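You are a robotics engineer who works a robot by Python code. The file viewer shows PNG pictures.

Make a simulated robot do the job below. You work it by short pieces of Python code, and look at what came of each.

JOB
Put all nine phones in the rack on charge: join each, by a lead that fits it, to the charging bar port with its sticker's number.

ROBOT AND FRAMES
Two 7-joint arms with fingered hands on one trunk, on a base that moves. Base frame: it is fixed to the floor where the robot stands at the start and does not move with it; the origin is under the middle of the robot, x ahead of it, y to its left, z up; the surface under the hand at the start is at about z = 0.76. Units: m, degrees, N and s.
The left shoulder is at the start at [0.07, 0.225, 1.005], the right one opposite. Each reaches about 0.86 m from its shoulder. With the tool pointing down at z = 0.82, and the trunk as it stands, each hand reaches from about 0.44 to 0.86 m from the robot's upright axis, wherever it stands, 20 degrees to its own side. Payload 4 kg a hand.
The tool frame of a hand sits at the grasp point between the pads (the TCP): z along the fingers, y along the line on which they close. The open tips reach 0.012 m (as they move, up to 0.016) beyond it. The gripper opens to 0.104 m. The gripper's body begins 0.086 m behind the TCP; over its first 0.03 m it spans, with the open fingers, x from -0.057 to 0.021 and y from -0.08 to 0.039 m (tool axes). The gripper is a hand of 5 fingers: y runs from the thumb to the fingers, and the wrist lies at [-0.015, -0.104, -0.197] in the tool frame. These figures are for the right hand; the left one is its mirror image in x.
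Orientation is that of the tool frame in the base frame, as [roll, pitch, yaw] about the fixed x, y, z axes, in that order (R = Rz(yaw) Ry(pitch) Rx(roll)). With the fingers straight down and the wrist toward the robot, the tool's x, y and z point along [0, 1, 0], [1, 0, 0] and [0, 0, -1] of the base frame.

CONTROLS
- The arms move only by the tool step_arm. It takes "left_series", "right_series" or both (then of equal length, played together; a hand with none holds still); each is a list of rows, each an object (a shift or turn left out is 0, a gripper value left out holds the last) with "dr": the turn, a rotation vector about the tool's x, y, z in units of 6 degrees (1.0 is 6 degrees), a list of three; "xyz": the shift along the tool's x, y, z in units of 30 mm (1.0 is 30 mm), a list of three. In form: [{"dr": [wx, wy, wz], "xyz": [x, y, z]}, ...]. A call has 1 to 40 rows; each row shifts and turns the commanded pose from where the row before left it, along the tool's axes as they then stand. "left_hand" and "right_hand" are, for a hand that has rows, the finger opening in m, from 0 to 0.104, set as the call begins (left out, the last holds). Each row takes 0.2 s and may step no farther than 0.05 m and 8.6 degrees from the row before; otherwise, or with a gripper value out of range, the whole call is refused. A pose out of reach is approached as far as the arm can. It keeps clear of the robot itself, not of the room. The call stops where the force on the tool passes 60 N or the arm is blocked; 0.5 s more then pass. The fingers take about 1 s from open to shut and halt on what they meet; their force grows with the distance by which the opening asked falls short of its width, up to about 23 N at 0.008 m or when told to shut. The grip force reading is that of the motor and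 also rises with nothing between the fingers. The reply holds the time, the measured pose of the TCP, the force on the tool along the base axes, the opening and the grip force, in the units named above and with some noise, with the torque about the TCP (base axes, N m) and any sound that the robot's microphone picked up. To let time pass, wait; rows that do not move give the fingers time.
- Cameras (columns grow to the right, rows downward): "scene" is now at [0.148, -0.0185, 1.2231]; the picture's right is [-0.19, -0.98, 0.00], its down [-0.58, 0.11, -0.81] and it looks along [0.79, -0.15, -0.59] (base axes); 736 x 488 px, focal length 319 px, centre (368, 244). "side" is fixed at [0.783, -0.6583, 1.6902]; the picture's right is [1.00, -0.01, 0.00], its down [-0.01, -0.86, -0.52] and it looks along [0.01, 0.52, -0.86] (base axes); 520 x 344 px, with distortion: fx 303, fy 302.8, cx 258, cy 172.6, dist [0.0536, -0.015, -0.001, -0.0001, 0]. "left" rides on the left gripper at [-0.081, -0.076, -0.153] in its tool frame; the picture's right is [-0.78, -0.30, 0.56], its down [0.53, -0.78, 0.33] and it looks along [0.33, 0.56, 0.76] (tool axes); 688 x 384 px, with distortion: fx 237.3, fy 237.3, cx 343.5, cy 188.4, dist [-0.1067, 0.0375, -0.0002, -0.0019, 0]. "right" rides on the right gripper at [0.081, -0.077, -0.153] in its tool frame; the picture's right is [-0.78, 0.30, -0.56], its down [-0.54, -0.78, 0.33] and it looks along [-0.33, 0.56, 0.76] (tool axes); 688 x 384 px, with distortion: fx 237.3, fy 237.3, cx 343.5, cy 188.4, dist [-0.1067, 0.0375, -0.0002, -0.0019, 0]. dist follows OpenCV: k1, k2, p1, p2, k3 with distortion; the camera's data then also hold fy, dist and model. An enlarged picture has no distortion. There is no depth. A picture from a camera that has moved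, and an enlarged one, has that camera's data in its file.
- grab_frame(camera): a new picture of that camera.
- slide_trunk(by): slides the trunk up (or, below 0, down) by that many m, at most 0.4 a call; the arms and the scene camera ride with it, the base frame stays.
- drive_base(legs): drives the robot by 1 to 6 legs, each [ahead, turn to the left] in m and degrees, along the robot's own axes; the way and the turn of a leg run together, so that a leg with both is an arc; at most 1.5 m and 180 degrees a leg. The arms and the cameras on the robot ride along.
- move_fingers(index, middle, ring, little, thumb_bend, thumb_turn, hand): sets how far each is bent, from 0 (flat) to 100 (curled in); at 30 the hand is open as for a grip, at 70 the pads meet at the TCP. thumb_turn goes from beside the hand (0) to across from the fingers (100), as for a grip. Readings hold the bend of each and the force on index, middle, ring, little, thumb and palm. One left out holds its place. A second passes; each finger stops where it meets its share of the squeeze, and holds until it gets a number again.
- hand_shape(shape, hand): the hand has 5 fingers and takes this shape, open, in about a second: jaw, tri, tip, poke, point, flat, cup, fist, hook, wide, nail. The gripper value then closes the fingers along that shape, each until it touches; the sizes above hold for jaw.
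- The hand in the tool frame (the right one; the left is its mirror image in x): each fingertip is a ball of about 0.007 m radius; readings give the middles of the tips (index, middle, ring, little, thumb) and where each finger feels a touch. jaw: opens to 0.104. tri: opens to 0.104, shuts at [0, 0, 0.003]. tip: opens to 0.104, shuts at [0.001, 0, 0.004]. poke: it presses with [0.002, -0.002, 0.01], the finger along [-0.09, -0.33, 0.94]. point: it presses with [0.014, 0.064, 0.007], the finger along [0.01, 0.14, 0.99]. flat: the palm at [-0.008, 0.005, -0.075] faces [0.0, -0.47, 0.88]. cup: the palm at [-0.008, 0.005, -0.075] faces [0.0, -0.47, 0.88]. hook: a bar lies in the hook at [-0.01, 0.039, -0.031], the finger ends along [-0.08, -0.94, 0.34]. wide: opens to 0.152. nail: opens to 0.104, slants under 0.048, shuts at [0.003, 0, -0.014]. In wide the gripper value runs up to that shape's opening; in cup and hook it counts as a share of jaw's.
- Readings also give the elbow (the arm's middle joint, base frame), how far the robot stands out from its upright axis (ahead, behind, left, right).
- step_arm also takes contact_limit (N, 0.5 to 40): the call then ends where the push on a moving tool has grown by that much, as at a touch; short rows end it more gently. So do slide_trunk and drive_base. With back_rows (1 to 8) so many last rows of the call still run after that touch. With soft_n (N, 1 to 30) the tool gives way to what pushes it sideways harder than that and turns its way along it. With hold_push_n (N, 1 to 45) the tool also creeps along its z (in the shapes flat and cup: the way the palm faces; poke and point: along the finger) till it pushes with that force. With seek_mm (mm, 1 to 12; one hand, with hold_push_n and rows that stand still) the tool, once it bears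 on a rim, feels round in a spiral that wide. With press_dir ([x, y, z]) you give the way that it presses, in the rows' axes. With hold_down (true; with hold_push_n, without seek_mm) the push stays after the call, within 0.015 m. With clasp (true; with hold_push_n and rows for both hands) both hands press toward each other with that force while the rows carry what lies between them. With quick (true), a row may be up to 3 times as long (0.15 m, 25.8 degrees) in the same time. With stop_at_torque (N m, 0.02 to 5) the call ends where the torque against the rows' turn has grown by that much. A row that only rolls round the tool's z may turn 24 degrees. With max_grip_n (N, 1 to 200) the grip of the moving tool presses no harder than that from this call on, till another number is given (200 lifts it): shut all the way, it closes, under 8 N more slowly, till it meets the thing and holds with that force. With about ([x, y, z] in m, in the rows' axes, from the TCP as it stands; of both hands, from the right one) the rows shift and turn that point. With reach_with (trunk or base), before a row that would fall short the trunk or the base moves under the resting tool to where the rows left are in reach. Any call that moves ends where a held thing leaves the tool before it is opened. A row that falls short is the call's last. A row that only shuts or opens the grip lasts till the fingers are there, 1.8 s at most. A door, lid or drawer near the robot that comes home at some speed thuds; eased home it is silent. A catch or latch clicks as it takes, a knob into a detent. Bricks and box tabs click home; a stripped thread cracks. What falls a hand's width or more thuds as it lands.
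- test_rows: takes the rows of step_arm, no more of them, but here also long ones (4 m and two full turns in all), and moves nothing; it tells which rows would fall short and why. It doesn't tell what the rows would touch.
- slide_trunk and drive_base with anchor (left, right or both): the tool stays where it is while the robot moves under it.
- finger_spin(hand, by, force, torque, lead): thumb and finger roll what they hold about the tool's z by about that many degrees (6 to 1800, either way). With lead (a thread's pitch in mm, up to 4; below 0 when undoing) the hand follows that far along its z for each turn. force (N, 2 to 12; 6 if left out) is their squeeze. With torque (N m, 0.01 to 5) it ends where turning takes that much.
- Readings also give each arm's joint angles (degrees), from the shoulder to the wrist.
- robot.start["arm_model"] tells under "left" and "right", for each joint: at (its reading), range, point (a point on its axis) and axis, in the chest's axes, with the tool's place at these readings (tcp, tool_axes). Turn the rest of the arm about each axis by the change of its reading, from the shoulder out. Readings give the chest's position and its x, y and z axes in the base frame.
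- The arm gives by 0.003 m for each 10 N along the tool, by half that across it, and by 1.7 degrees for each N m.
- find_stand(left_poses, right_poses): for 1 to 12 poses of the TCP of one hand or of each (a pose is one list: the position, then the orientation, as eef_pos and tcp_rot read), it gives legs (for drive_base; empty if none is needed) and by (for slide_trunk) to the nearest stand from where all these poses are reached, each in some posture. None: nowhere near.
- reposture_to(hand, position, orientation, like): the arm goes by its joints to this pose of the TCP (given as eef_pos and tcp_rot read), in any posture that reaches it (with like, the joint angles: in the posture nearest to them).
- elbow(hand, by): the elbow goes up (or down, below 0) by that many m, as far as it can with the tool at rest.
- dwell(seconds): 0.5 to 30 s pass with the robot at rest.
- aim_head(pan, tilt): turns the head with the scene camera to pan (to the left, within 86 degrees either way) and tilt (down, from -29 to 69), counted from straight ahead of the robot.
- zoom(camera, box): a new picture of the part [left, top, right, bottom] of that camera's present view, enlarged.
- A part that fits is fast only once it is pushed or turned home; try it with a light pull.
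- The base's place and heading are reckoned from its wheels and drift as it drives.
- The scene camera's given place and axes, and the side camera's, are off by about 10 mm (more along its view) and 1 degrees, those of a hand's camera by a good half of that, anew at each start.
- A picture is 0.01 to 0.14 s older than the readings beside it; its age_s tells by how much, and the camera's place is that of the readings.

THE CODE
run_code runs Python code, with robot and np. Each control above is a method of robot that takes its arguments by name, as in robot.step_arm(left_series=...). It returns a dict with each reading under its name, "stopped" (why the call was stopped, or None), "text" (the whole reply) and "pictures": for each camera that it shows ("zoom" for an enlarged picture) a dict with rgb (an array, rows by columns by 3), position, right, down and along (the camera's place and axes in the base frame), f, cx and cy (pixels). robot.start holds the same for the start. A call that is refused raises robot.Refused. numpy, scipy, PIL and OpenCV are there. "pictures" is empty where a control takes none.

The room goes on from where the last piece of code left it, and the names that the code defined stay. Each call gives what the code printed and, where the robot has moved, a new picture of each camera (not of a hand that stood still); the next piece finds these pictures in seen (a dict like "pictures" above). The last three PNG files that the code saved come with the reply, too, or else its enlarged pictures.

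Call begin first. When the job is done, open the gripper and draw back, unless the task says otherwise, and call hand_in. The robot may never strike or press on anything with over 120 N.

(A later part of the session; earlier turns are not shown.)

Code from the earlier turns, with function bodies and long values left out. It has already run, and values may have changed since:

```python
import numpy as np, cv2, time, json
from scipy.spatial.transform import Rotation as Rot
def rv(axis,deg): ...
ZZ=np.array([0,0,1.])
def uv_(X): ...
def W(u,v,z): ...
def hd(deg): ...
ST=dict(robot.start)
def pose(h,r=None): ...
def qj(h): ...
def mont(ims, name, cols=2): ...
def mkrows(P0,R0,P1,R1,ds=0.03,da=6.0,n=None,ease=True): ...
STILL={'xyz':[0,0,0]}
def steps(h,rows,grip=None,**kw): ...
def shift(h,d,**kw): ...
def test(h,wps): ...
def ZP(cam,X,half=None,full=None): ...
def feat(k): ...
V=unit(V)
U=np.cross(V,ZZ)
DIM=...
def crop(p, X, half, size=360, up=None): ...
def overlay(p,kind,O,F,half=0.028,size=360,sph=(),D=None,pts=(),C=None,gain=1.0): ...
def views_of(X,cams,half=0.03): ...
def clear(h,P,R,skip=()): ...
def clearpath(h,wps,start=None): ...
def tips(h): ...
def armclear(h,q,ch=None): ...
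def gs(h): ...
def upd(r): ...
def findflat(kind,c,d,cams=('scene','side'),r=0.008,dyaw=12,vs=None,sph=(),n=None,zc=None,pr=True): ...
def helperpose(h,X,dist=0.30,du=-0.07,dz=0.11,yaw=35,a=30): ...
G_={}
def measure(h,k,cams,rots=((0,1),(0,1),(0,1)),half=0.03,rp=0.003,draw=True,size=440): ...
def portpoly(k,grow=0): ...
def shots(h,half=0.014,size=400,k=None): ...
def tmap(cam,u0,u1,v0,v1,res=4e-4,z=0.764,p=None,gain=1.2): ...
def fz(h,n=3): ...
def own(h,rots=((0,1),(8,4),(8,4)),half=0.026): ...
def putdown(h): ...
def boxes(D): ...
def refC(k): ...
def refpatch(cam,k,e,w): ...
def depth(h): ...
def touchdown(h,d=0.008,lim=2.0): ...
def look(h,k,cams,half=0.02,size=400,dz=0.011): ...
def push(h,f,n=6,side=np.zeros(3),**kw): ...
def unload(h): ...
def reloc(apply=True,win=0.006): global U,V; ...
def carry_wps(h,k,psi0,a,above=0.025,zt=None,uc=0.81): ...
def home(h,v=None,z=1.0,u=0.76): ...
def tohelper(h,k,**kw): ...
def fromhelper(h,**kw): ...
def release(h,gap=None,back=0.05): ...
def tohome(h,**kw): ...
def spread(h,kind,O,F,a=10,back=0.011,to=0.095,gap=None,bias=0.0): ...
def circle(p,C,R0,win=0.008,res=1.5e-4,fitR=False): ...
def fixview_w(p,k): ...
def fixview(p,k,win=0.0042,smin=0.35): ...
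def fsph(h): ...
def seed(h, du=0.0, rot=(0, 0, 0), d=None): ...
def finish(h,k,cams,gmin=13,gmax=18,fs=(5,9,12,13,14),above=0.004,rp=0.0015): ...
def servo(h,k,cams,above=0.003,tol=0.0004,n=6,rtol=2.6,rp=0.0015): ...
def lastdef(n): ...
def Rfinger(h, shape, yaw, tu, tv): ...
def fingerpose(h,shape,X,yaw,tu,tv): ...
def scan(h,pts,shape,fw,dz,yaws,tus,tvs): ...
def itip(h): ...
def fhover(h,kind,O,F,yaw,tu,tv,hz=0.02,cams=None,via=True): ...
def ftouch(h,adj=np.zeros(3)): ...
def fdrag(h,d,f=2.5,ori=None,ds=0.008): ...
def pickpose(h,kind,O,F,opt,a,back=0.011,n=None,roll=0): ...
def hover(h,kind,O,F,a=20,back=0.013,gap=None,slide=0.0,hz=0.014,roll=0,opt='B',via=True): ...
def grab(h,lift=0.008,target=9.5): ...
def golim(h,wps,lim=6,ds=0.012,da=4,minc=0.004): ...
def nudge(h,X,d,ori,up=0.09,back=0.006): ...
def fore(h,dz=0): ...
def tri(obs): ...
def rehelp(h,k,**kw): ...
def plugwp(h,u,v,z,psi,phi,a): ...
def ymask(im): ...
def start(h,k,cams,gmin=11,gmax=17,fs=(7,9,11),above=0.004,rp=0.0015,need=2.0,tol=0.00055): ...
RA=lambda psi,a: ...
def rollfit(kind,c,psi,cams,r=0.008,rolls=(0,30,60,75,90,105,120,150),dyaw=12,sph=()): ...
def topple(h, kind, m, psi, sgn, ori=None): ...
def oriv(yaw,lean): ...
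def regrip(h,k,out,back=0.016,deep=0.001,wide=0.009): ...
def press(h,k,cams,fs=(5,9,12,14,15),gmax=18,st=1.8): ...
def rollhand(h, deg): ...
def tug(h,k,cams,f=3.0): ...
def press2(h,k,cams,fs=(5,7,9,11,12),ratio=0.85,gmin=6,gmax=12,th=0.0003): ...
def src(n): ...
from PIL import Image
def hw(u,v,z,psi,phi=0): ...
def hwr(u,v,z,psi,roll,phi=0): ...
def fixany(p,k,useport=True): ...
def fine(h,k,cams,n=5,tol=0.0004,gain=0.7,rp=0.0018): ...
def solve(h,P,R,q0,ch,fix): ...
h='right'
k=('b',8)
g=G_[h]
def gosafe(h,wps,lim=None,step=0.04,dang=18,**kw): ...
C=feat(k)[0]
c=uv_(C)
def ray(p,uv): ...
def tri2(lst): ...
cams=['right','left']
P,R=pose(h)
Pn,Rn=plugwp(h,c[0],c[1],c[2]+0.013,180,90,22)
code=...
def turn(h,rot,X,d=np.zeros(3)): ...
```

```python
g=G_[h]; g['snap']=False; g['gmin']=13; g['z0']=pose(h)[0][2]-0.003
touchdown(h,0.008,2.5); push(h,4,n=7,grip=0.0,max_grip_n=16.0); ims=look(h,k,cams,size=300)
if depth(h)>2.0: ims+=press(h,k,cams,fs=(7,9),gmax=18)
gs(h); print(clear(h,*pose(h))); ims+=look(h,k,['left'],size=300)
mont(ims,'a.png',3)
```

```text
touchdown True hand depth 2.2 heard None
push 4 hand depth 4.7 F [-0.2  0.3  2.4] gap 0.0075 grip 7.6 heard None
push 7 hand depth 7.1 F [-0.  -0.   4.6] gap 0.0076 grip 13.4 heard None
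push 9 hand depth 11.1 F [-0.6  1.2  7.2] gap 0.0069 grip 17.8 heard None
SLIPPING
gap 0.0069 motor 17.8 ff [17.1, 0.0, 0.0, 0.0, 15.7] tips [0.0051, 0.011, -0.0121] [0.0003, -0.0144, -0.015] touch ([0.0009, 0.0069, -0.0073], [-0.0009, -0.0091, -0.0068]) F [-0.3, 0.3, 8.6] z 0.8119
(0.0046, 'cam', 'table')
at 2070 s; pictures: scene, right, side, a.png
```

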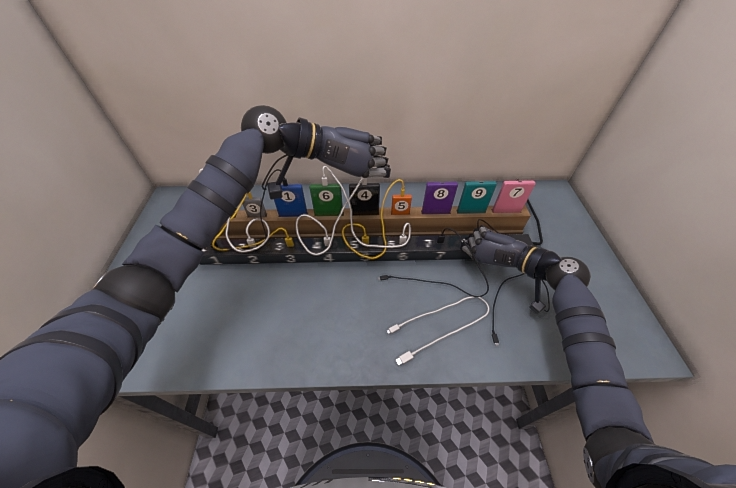

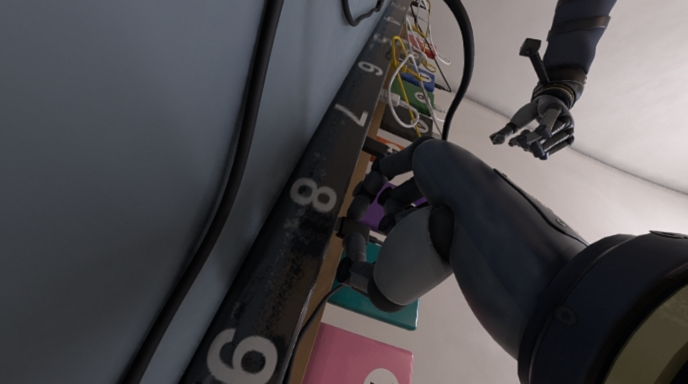

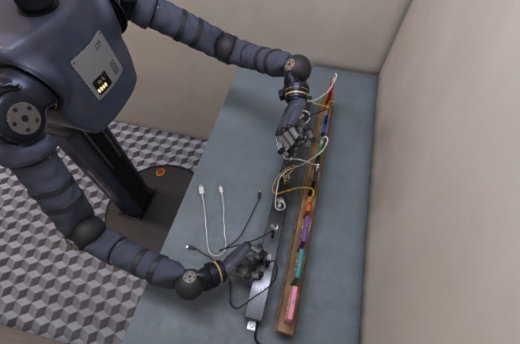

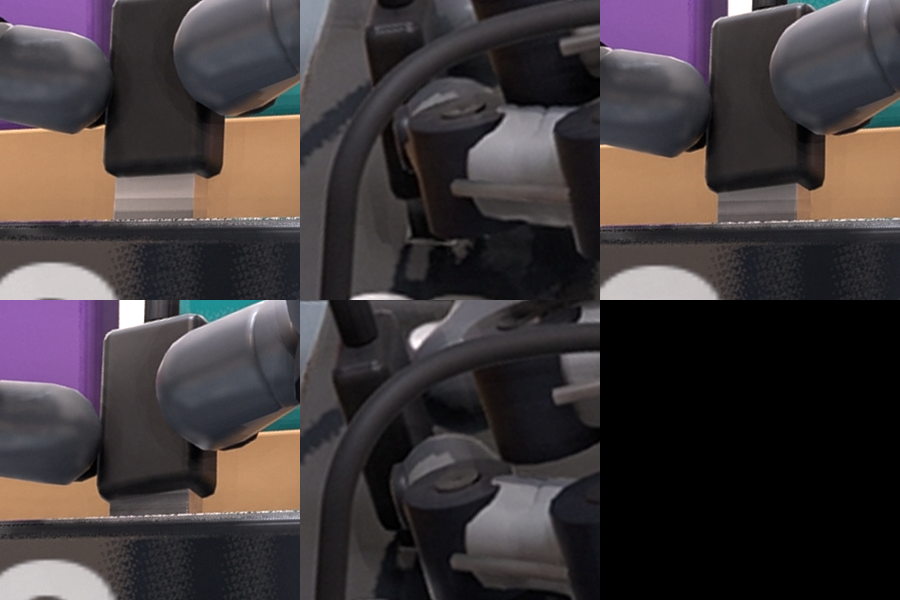

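```python
unload(h); ims=look(h,k,cams,size=350); steps(h,[STILL]*4,grip=DIM['A']['W']+0.008); shift(h,ZZ*0.005); steps(h,[STILL]*2)
ims+=look(h,k,cams,size=350); print(fz(h,2))
mont(ims,'a.png',4)
```

```text
unloaded [-1.8  1.2  1.2]
[-0.0684  0.3128  0.06  ]
at 2077 s; pictures: scene, right, side, a.png
```

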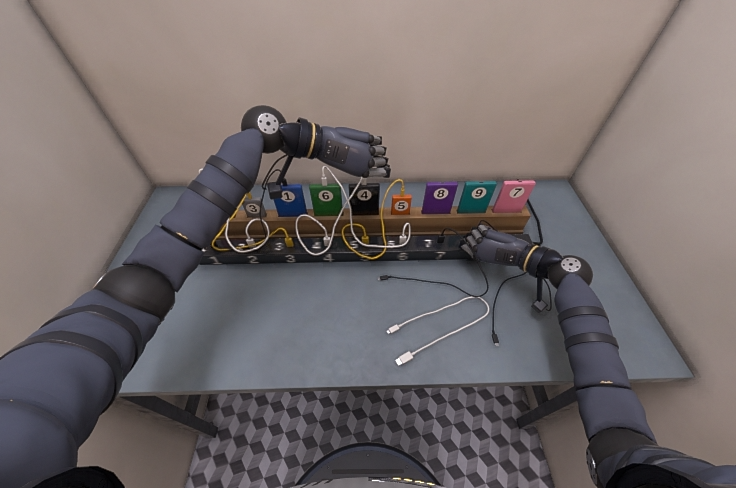

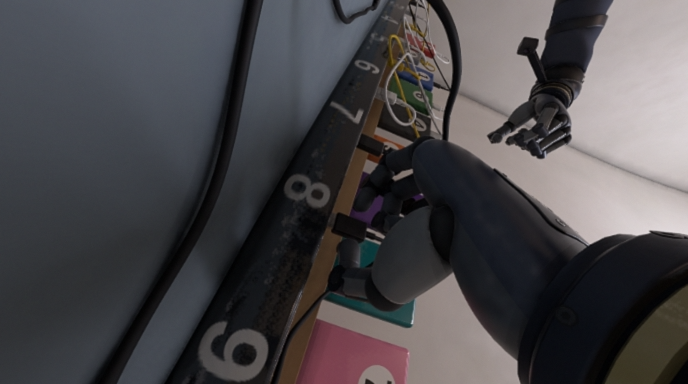

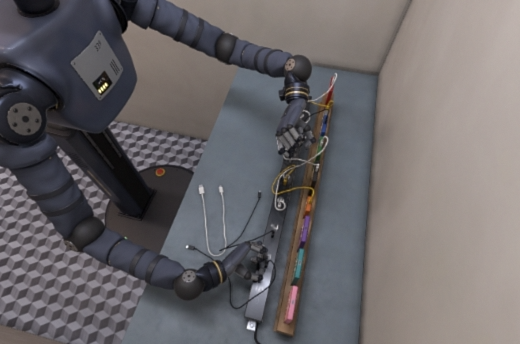

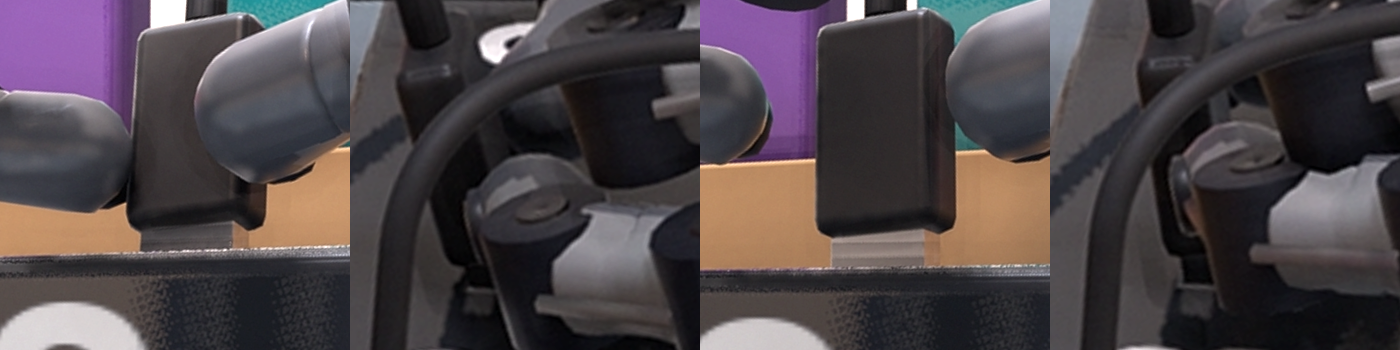

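```python
turn(h,(0,3.5,0),tips(h)[[0,4]].mean(0))
ims=regrip(h,k,0.004,back=0.019,deep=-0.001,wide=0.008)[1:]; ims+=look(h,k,['left'],size=300)
shift(h,-U*0.0015); steps(h,[STILL]*2); print(fz(h,2)); ims+=look(h,k,cams,size=300)
print(clear(h,*pose(h)))
mont(ims,'a.png',3)
```

```text
unloaded [0.1 0.7 0.2]
regrip ('ref', 0.93, [0.1, -0.3, -0.6]) [ 3.9 -0.6  1.7]
regrip ('ref', 0.92, [-0.4, 0.7, -0.8]) [ 0.5 -1.2  0.9]
gap 0.0109 motor 5.9 ff [6.5, 0.2, 0.0, 0.0, 5.8] tips [0.0033, 0.0125, -0.0132] [0.0029, -0.0142, -0.015] touch ([0.0029, 0.0066, -0.012], [0.0019, -0.0092, -0.0137]) F [-0.8, 0.7, 0.9] z 0.8188
[0.7799 0.7118 0.44  ]
(0.0191, 'pip_i', 'bar')
at 2086 s; pictures: scene, right, side, a.png
```

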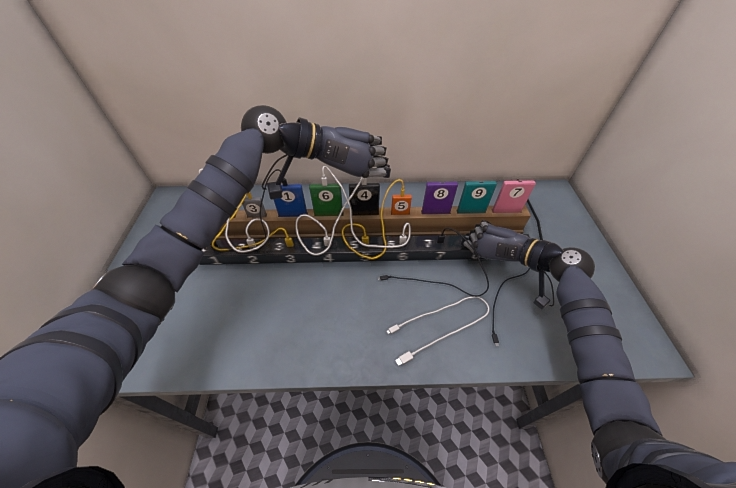

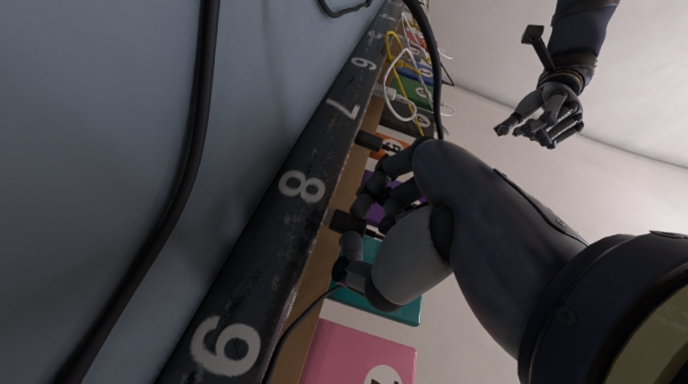

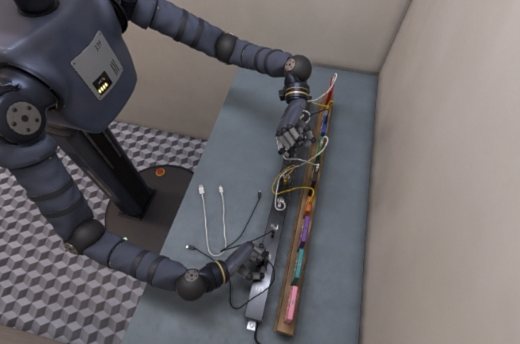

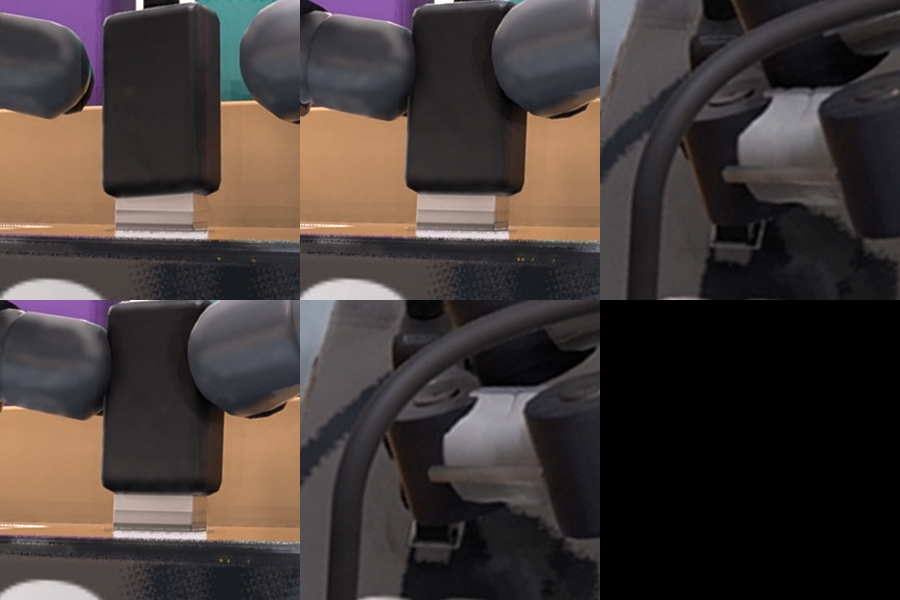

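```python
ims=press(h,k,cams,fs=(6,10,12,13,14),gmax=19); gs(h); print(g['snap'],clear(h,*pose(h))); ims+=look(h,k,['left'],size=300)
mont(ims,'a.png',3)
```

```text
push 6 hand depth 4.1 F [0.2 0.1 4.8] gap 0.0099 grip 12.9 heard None
push 10 hand depth 8.3 F [0.3 2.6 8.9] gap 0.0097 grip 19.1 heard None
push 12 hand depth 10.3 F [-0.3  1.3  9.9] gap 0.0089 grip 19.4 heard snap
gap 0.0089 motor 19.4 ff [19.5, 0.1, 0.0, 0.0, 17.4] tips [0.0042, 0.0111, -0.0138] [0.0017, -0.0147, -0.0145] touch ([0.0026, 0.0068, -0.0123], [0.001, -0.0085, -0.0131]) F [-0.2, 2.6, 8.3] z 0.8135
True (0.0135, 'pip_i', 'bar')
at 2091 s; pictures: scene, right, side, a.png
```

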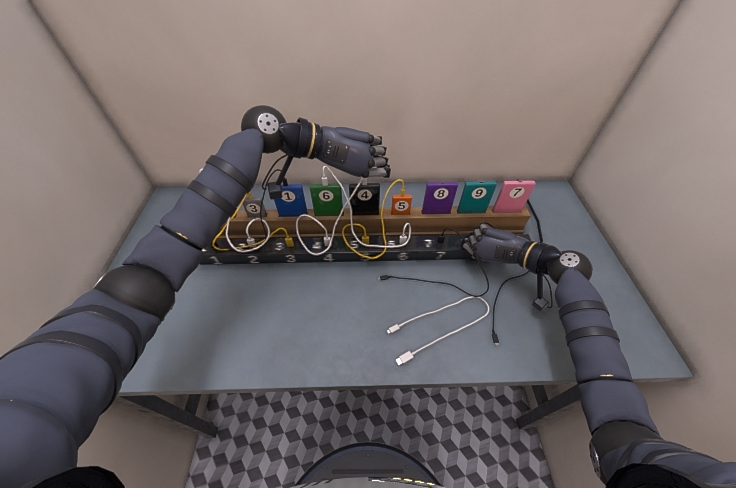

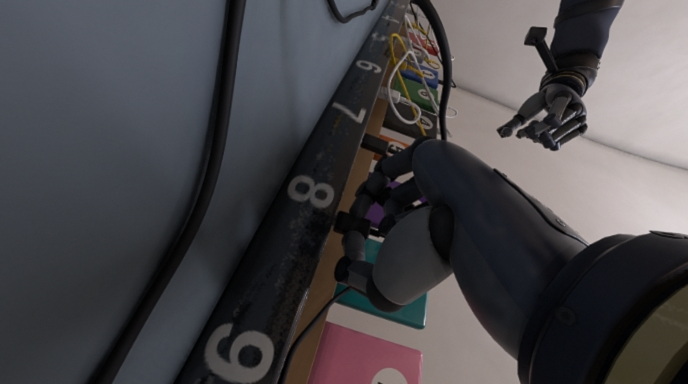

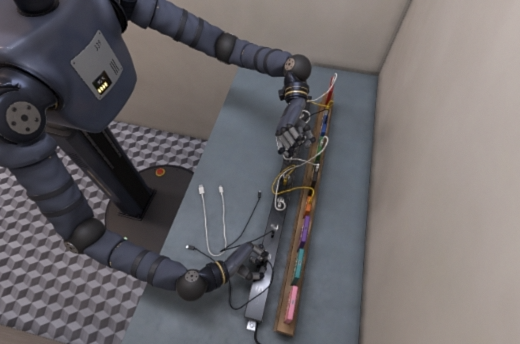

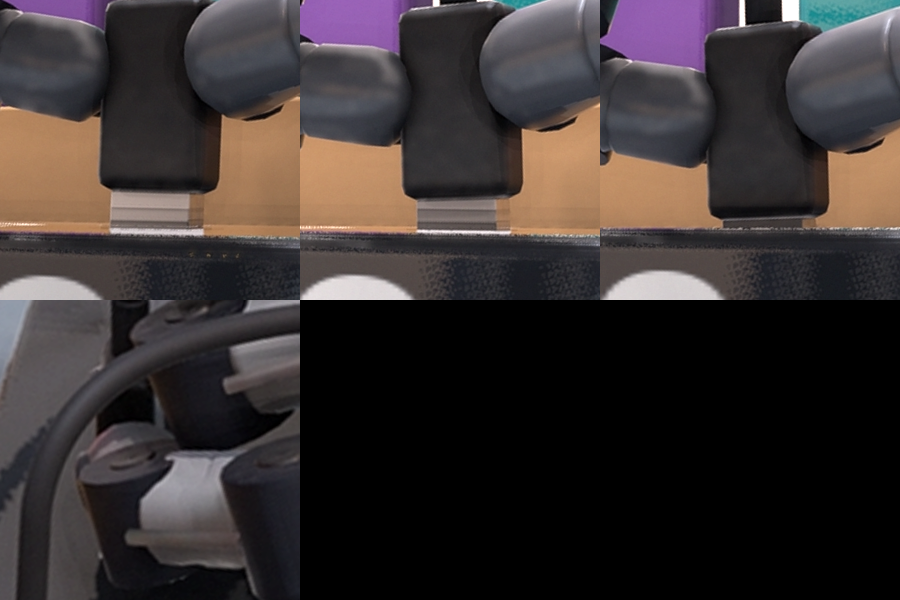

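```python
push(h,13.5,n=7,side=V*0.0005,grip=0.0,max_grip_n=19.0); ims=look(h,k,cams,size=350); print(clear(h,*pose(h)))
mont(ims,'a.png',3)
```

```text
push 13.5 hand depth 12.1 F [-0.5  1.7 12.5] gap 0.0089 grip 18.7 heard None
(0.0116, 'pip_i', 'bar')
at 2093 s; pictures: scene, side, a.png
```

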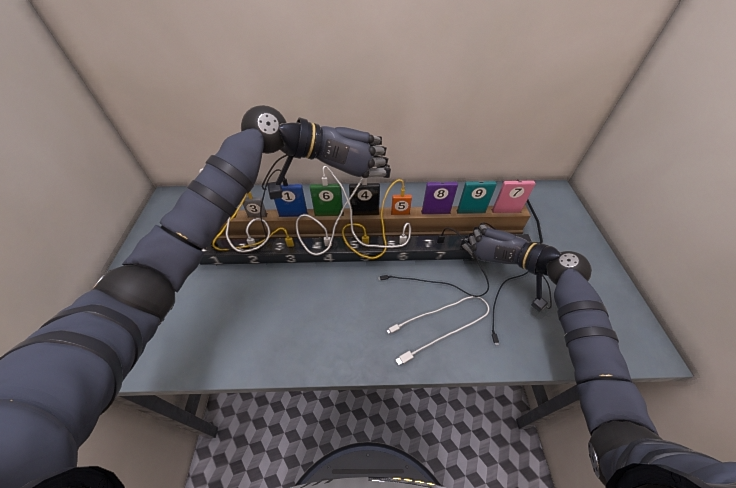

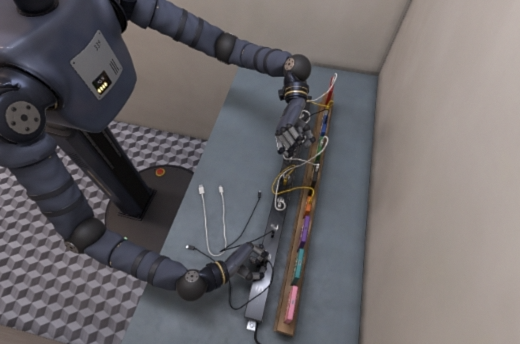

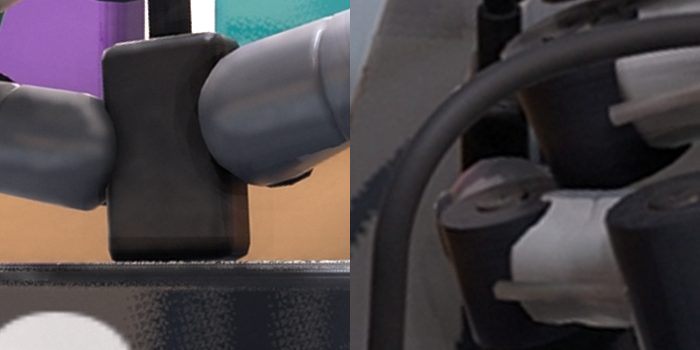

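```python
unload(h); steps(h,[STILL]*4,grip=DIM['A']['W']+0.010); shift(h,ZZ*0.006)
shift(h,-U*0.03+ZZ*0.012,ds=0.008); shift(h,-U*0.03-V*0.015+ZZ*0.04,ds=0.008); print(fz(h,2))
ims=look(h,k,cams,size=350,half=0.06)
shift(h,-U*0.02+ZZ*0.07,ds=0.012); print(fz(h,2),uv_(ST['right_elbow']),np.round(qj(h)))
ims+=look(h,k,cams,size=350,half=0.06)
mont(ims,'a.png',4)
Image.fromarray(tmap('scene',0.56,1.0,-0.48,0.2,res=0.0008)).save('b.png')
```

```text
unloaded [0.1 1.3 2.5]
[-0.5942 -0.0155  0.19  ]
[ 0.0731 -0.2085  0.03  ] [ 0.3659 -0.3505  0.9275] [  1.  32.  10. 110. -98.  58.  60.]
at 2106 s; pictures: scene, right, side, a.png, b.png
```

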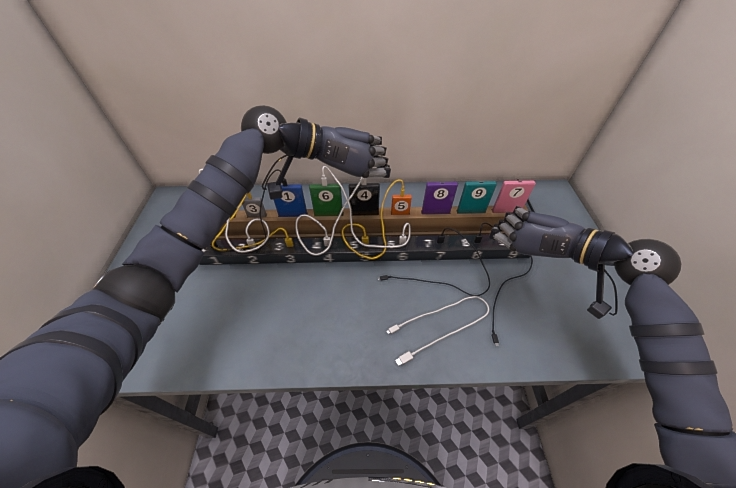

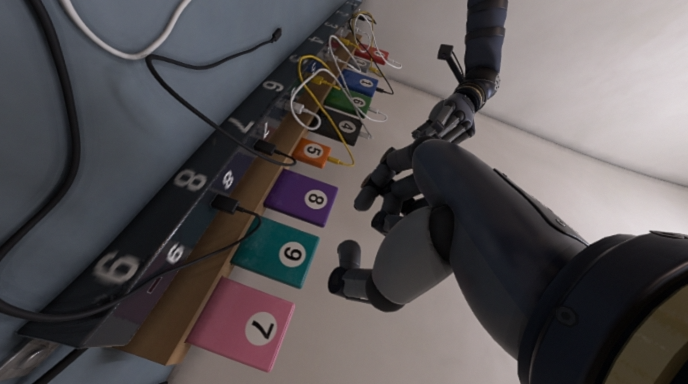

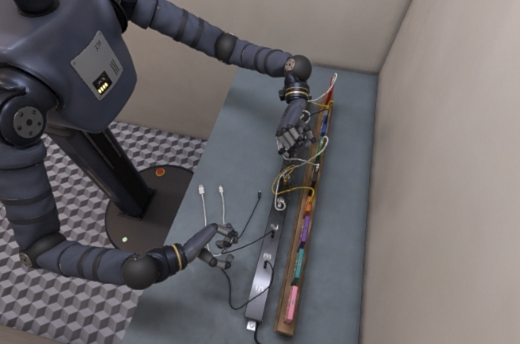

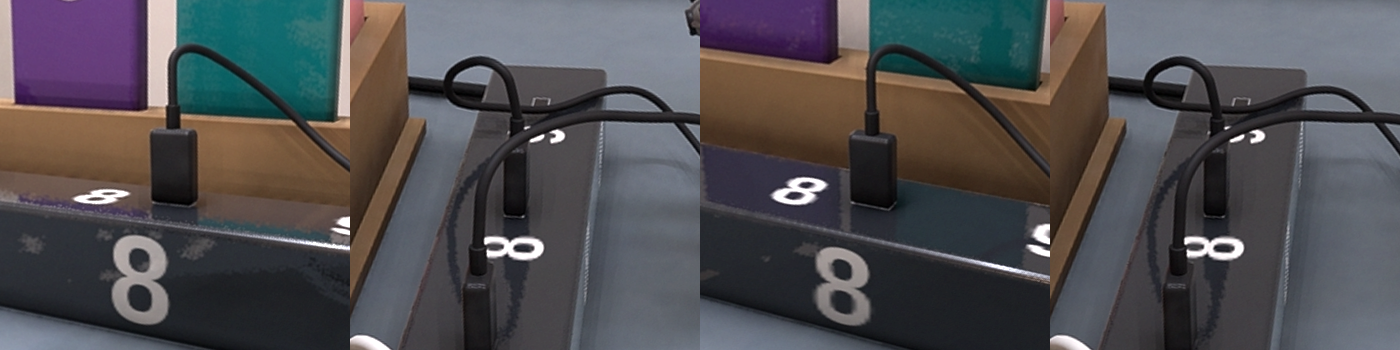

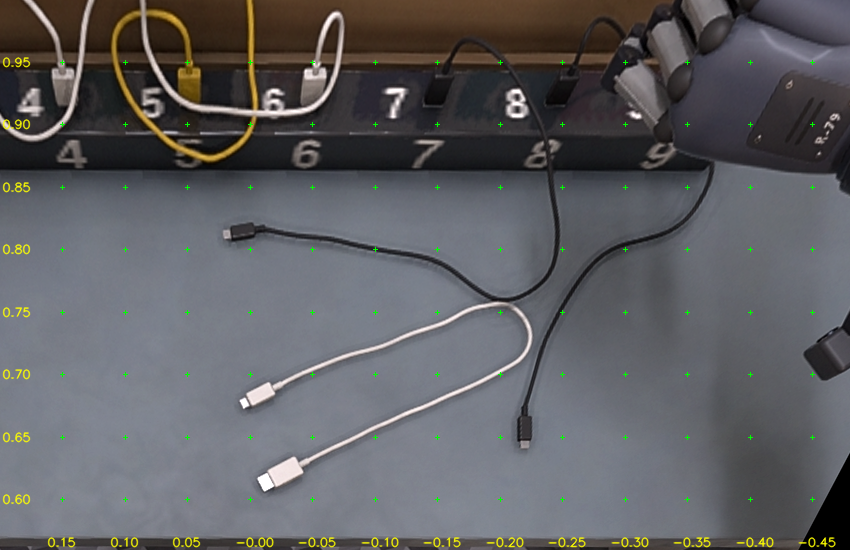

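```python
k=('p',8)
O,F,vs=findflat('M',W(0.656,-0.219,0),hd(180),cams=('scene',),r=0.006,dyaw=8)
P,R=pickpose(h,'M',O,F,'B',0,0.012)
wps=[(W(0.74,-0.23,0.93),rv(V,45)@pose(h)[1]),(P+ZZ*0.10,R)]
print(test(h,wps+[(P,R)]),clearpath(h,wps))
gosafe(h,wps)
ims=hover(h,'M',O,F,a=0,back=0.012); print(np.round(qj(h)),uv_(ST['right_elbow']),armclear(h,qj(h)))
mont(ims,'a.png',3)
```

```text
M score 0.64 mid [ 0.6576 -0.2203  0.7625] hd 179.3 [(150, 0.82)]
every row is in reach
right fingertips at the last pose, as now bent (base frame): [[0.591, -0.354, 0.766], [0.595, -0.38, 0.799], [0.61, -0.387, 0.807], [0.621, -0.391, 0.814], [0.58, -0.394, 0.767]] (0.115, 'pip_m', 'table')
wp [ 0.741  -0.2301  0.9303] elbow [ 0.414  -0.4081  0.9871] [ 13.  46.  -1. 111. -96.  86. 106.] (0.1074, 'forearm0.0', 'wallR')
wp [ 0.6612 -0.2208  0.8523] elbow [ 0.3829 -0.4097  0.9818] [  6.  46.  -7. 111. -97.  91. 115.] (0.1077, 'forearm0.0', 'wallR')
M score 0.47 mid [ 0.6583 -0.2231  0.7625] hd 179.5 [(133, 0.86)]
[   3.   42.  -11.  101. -103.   84.  105.] [ 0.3742 -0.3911  0.957 ] ((0.0294, 'pip_m', 'table'), array([ 0.6633, -0.2193,  0.7665]))
at 2115 s; pictures: scene, right, side, a.png
```

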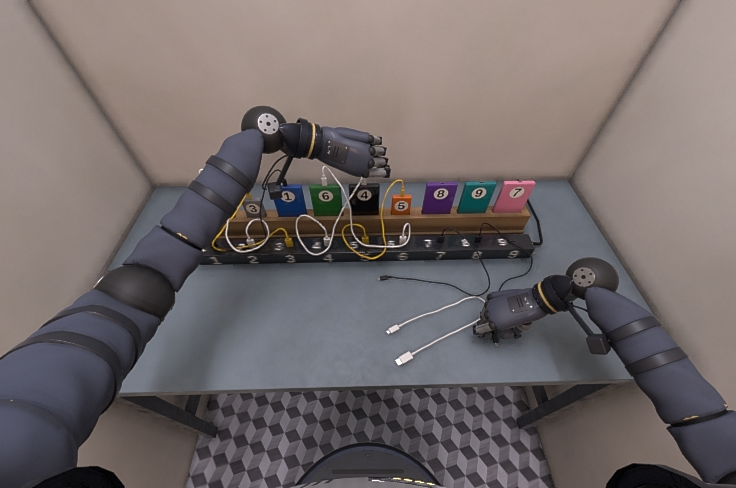

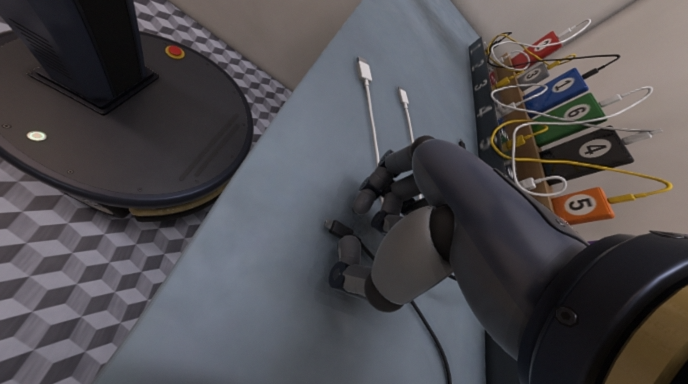

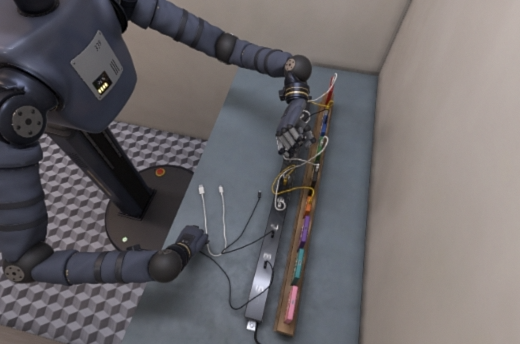

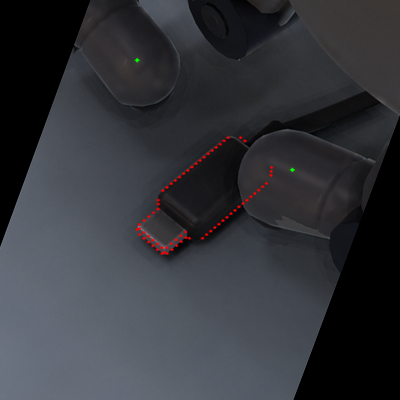

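```python
ims=grab(h,target=7); g=G_[h]; C=feat(k)[0]; c=uv_(C); print(c)
mont([np.clip(i*1.6,0,255).astype(np.uint8) for i in ims],'a.png',3)
```

```text
touch True tip z [0.7667 0.7684] [0.4, 0.0, 0.1, 0.1, 0.1, 0.1] F [-0.5, 0.3, 0.6]
gap 0.0081 motor 4.8 ff [6.4, 0.1, 0.0, 0.1, 4.2] tips [0.0044, 0.0102, -0.0143] [0.003, -0.0139, -0.0162] touch ([0.003, 0.0077, -0.0099], [0.0016, -0.0061, -0.0126]) F [-0.5, 0.0, 3.1] z 0.7528
gap 0.0077 motor 5.1 ff [2.9, 0.1, 0.0, 0.0, 2.9] tips [0.0044, 0.0102, -0.0143] [0.003, -0.0139, -0.0162] touch ([0.0021, 0.0045, -0.0123], [0.003, -0.0068, -0.0132]) F [0.6, 0.2, 0.1] z 0.7587
max_grip 6.9 gap 0.0063 motor 7.2 ff [5.9, 0.1, 0.0, 0.0, 5.9] tips [0.0044, 0.0093, -0.014] [0.0024, -0.0123, -0.0148] touch ([0.0006, 0.0042, -0.0104], [0.0005, -0.0071, -0.011]) F [0.8, 1.3, -0.8] z 0.7588
own [(108, 0.91)] pinch [-13.5  -1.6   6.1] tilt a -0.5 skew -3.8 roll 1.7
[ 0.9765 -0.1358  0.9164]
at 2123 s; pictures: scene, right, side, a.png
```

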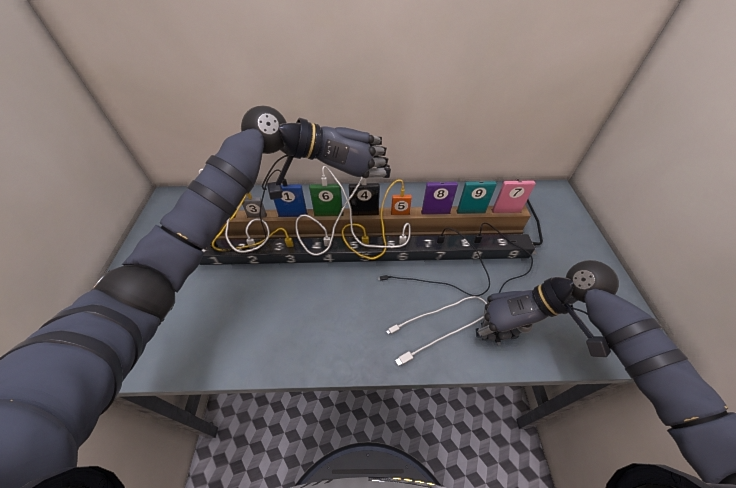

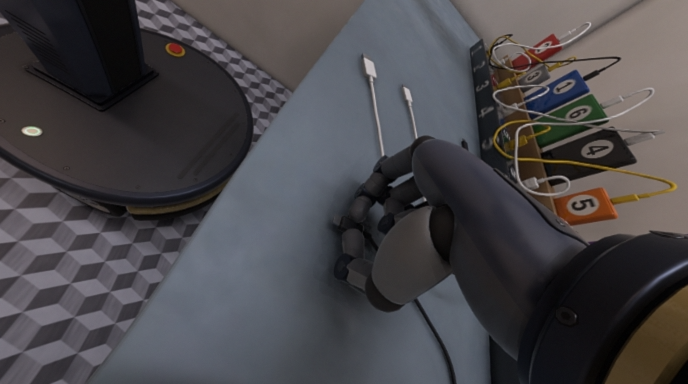

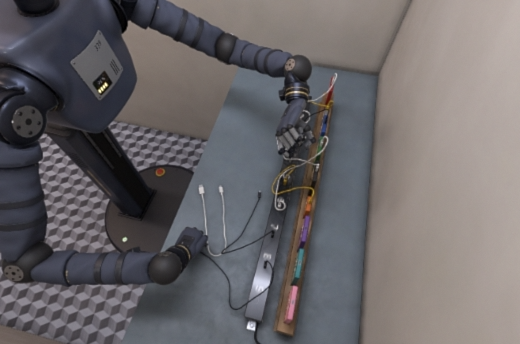

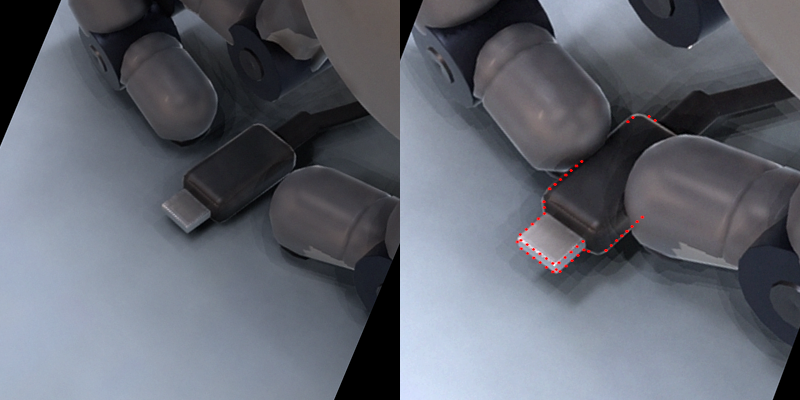

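```python
shift(h,ZZ*0.04,ds=0.015)
Ph,Rh=helperpose('left',C,du=-0.09,dz=0.125,dist=0.38,yaw=26); print(uv_(Ph))
rehelp('left',k,du=-0.09,dz=0.125,dist=0.38,yaw=26); print(uv_(ST['left_elbow']),np.round(qj('left')))
gosafe(h,[plugwp(h,0.67,-0.21,0.87,180,10,0),plugwp(h,0.70,-0.13,0.99,180,35,0),plugwp(h,0.77,-0.04,1.07,180,60,0)],ds=0.012); gs(h)
Image.fromarray(ZP('scene',W(0.88,-0.17,0.88),0.18)['rgb']).save('b.png')
mont(own(h),'a.png',1)
```

```text
[1.0083 0.0992 1.035 ]
helper [1.0083 0.0992 1.035 ]
[0.6308 0.3703 1.0559] [  59.   19.  -36.   65.   89.  -61. -119.]
wp [ 0.6871 -0.2071  0.8645] elbow [ 0.3857 -0.4056  0.9776] [   6.   45.   -6.  114. -101.   85.  112.] (0.1115, 'forearm0.0', 'wallR')
wp [ 0.718  -0.1291  0.9926] elbow [ 0.4269 -0.3865  0.9719] [  16.   41.   -8.  135. -113.   81.  123.] (0.1276, 'forearm0.0', 'wallR')
wp [ 0.7858 -0.0379  1.0795] elbow [ 0.5105 -0.3162  0.9577] [  30.   27.  -24.  136. -140.   76.  123.] (0.1502, 'forearm0.0', 'table')
gap 0.006 motor 6.8 ff [5.7, 0.0, 0.0, 0.0, 5.8] tips [0.0047, 0.0092, -0.0135] [0.0031, -0.0135, -0.0146] touch ([0.0014, 0.0042, -0.0093], [0.0029, -0.0072, -0.011]) F [0.5, -0.8, 0.2] z 1.0795
own [(107, 0.95)] pinch [-10.7  -2.5   6.1] tilt a -0.4 skew -2.0 roll 1.2
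at 2140 s; pictures: scene, right, left, side, b.png, a.png
```

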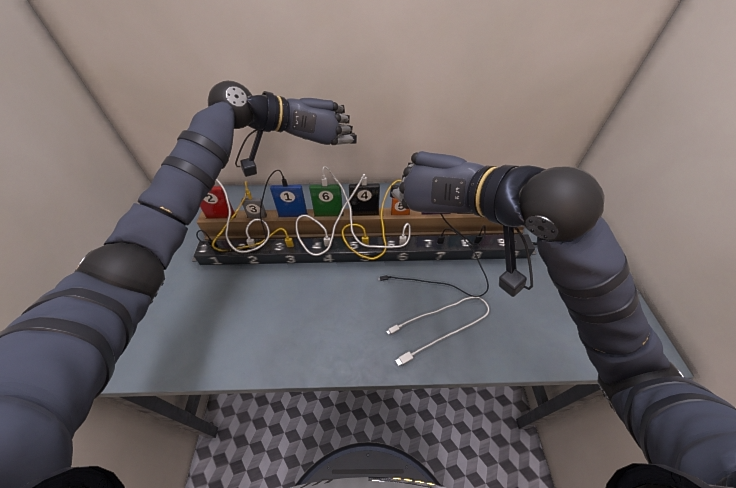

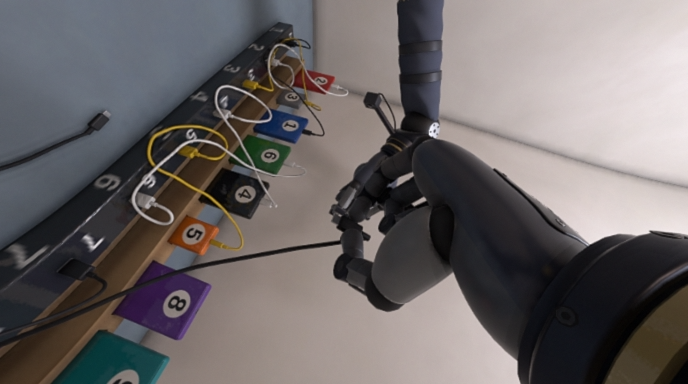

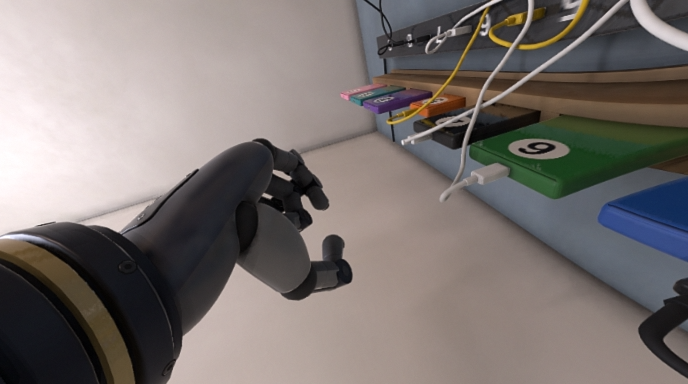

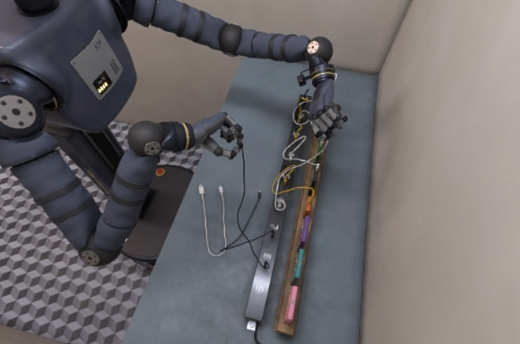

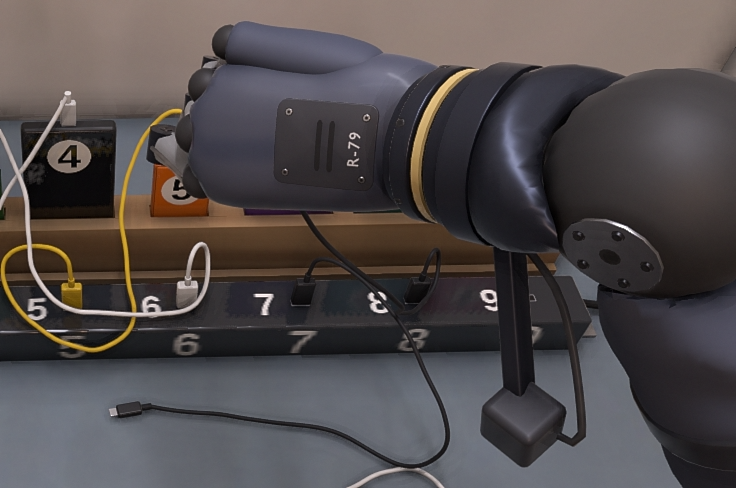

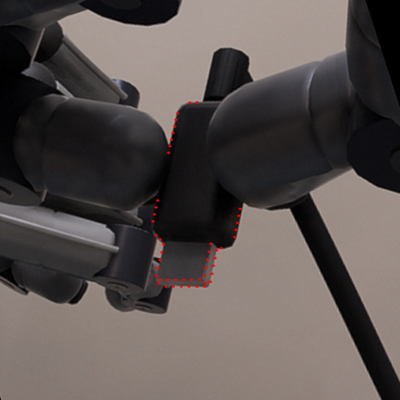

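```python
gosafe(h,[plugwp(h,0.86,-0.08,1.05,180,85,0),plugwp(h,0.93,-0.125,1.0,180,90,0),plugwp(h,c[0],c[1],c[2]+0.032,180,90,0)],ds=0.01); gs(h)
cams=['right','left','side']
measure(h,k,cams,rots=((8,8),(8,4),(8,4)),rp=0.004)
mont(G_[h]['ims'],'a.png',3)
```

```text
wp [ 0.8703 -0.0761  1.0617] elbow [ 0.4572 -0.3438  0.9481] [  20.   32.  -23.  121. -141.   35.   97.] (0.1645, 'forearm0.0', 'table')
wp [ 0.9392 -0.1224  1.0126] elbow [ 0.4824 -0.3905  1.0046] [  31.   44.  -41.  101. -116.    7.   78.] (0.1027, 'pip_i', 'ph8')
wp [ 0.9847 -0.132   0.9608] elbow [ 0.5392 -0.3994  1.0654] [  53.   46.  -75.   84. -116.  -15.   91.] (0.0343, 'pip_i', 'ph8')
gap 0.0058 motor 6.4 ff [5.3, 0.1, 0.0, 0.0, 5.2] tips [0.0035, 0.0092, -0.0145] [0.0039, -0.0126, -0.0142] touch ([0.0021, 0.0042, -0.0086], [0.0024, -0.0072, -0.0106]) F [0.2, 0.4, -1.0] z 0.9608
tip-port mm [ 0.63  2.18 23.27] rot uvz [ 2.5 -2.   3.1] [(115, 0.87), (46, 0.96), (78, 0.87)] [('stk', 0.83, [-0.2, 0.3, -0.3]), (0.79, [-0.0, -0.3, 1.0]), 'none'] S [[-0.0, -0.0], [-0.0, -0.0], [0.0, -0.1]] pinch [-12.4  -3.1   6.3]
at 2150 s; pictures: scene, right, side, a.png
```

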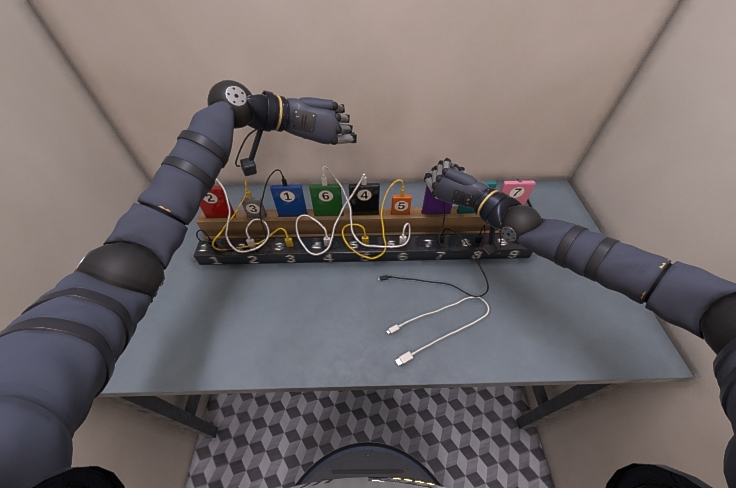

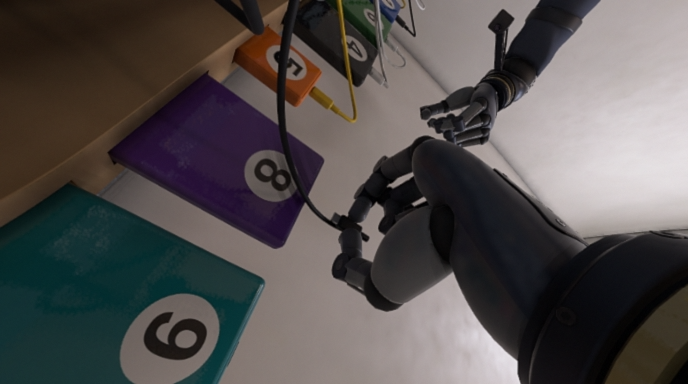

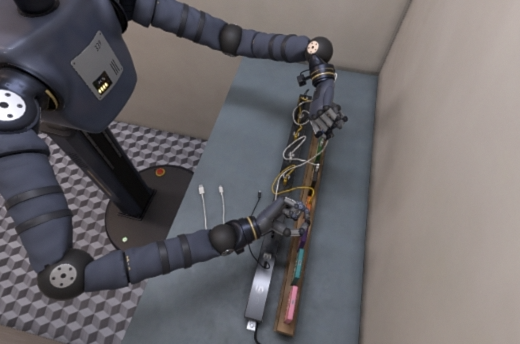

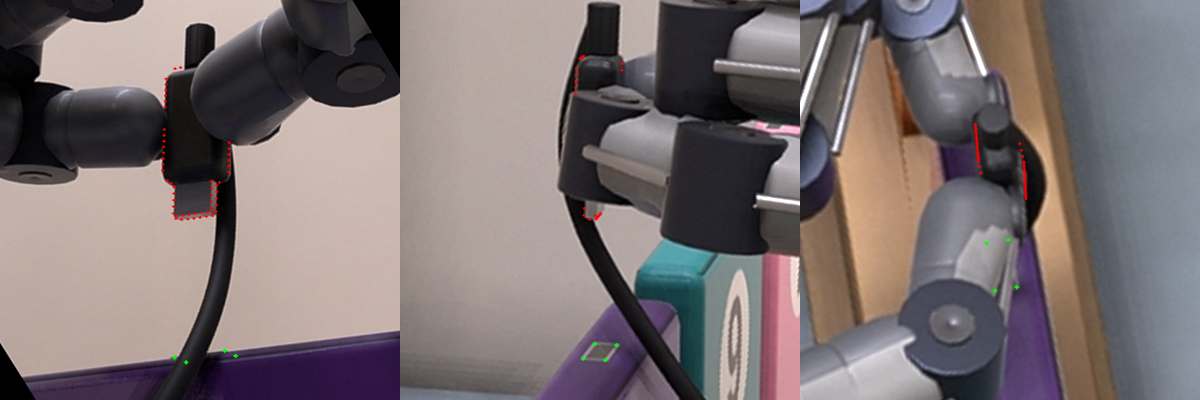

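```python
golim(h,[(pose(h)[0]-V*0.048,pose(h)[1])],lim=3,ds=0.008)
golim(h,[(pose(h)[0]-ZZ*0.012+U*0.004,pose(h)[1])],lim=3,ds=0.004)
X=C-V*0.03+ZZ*0.012; ims=[np.clip(crop(p,X,0.05,400)['rgb']*1.4,0,255).astype(np.uint8) for p in views_of(X,['right','left'],0.06)]
golim(h,[(pose(h)[0]+V*0.046-U*0.004,pose(h)[1])],lim=3,ds=0.005)
X=C+ZZ*0.012; ims+=[np.clip(crop(p,X,0.04,400)['rgb']*1.4,0,255).astype(np.uint8) for p in views_of(X,['right','left'],0.06)]
gs(h); mont(ims,'a.png',4)
```

```text
armclear ((0.0349, 'pip_i', 'ph8'), array([ 0.9846, -0.1811,  0.9622])) elbow [ 0.5318 -0.4193  1.0928]
armclear ((0.0228, 'pip_i', 'ph8'), array([ 0.9885, -0.1809,  0.9505])) elbow [ 0.5355 -0.4146  1.0896]
armclear ((0.0247, 'pip_i', 'ph8'), array([ 0.9845, -0.1362,  0.9506])) elbow [ 0.5365 -0.3988  1.0628]
gap 0.0058 motor 7.5 ff [5.7, 0.0, 0.0, 0.0, 5.7] tips [0.0035, 0.0092, -0.0145] [0.0022, -0.013, -0.0155] touch ([0.0016, 0.0037, -0.0094], [0.0015, -0.0071, -0.011]) F [0.4, 0.8, 1.0] z 0.9492
at 2156 s; pictures: scene, right, side, a.png
```

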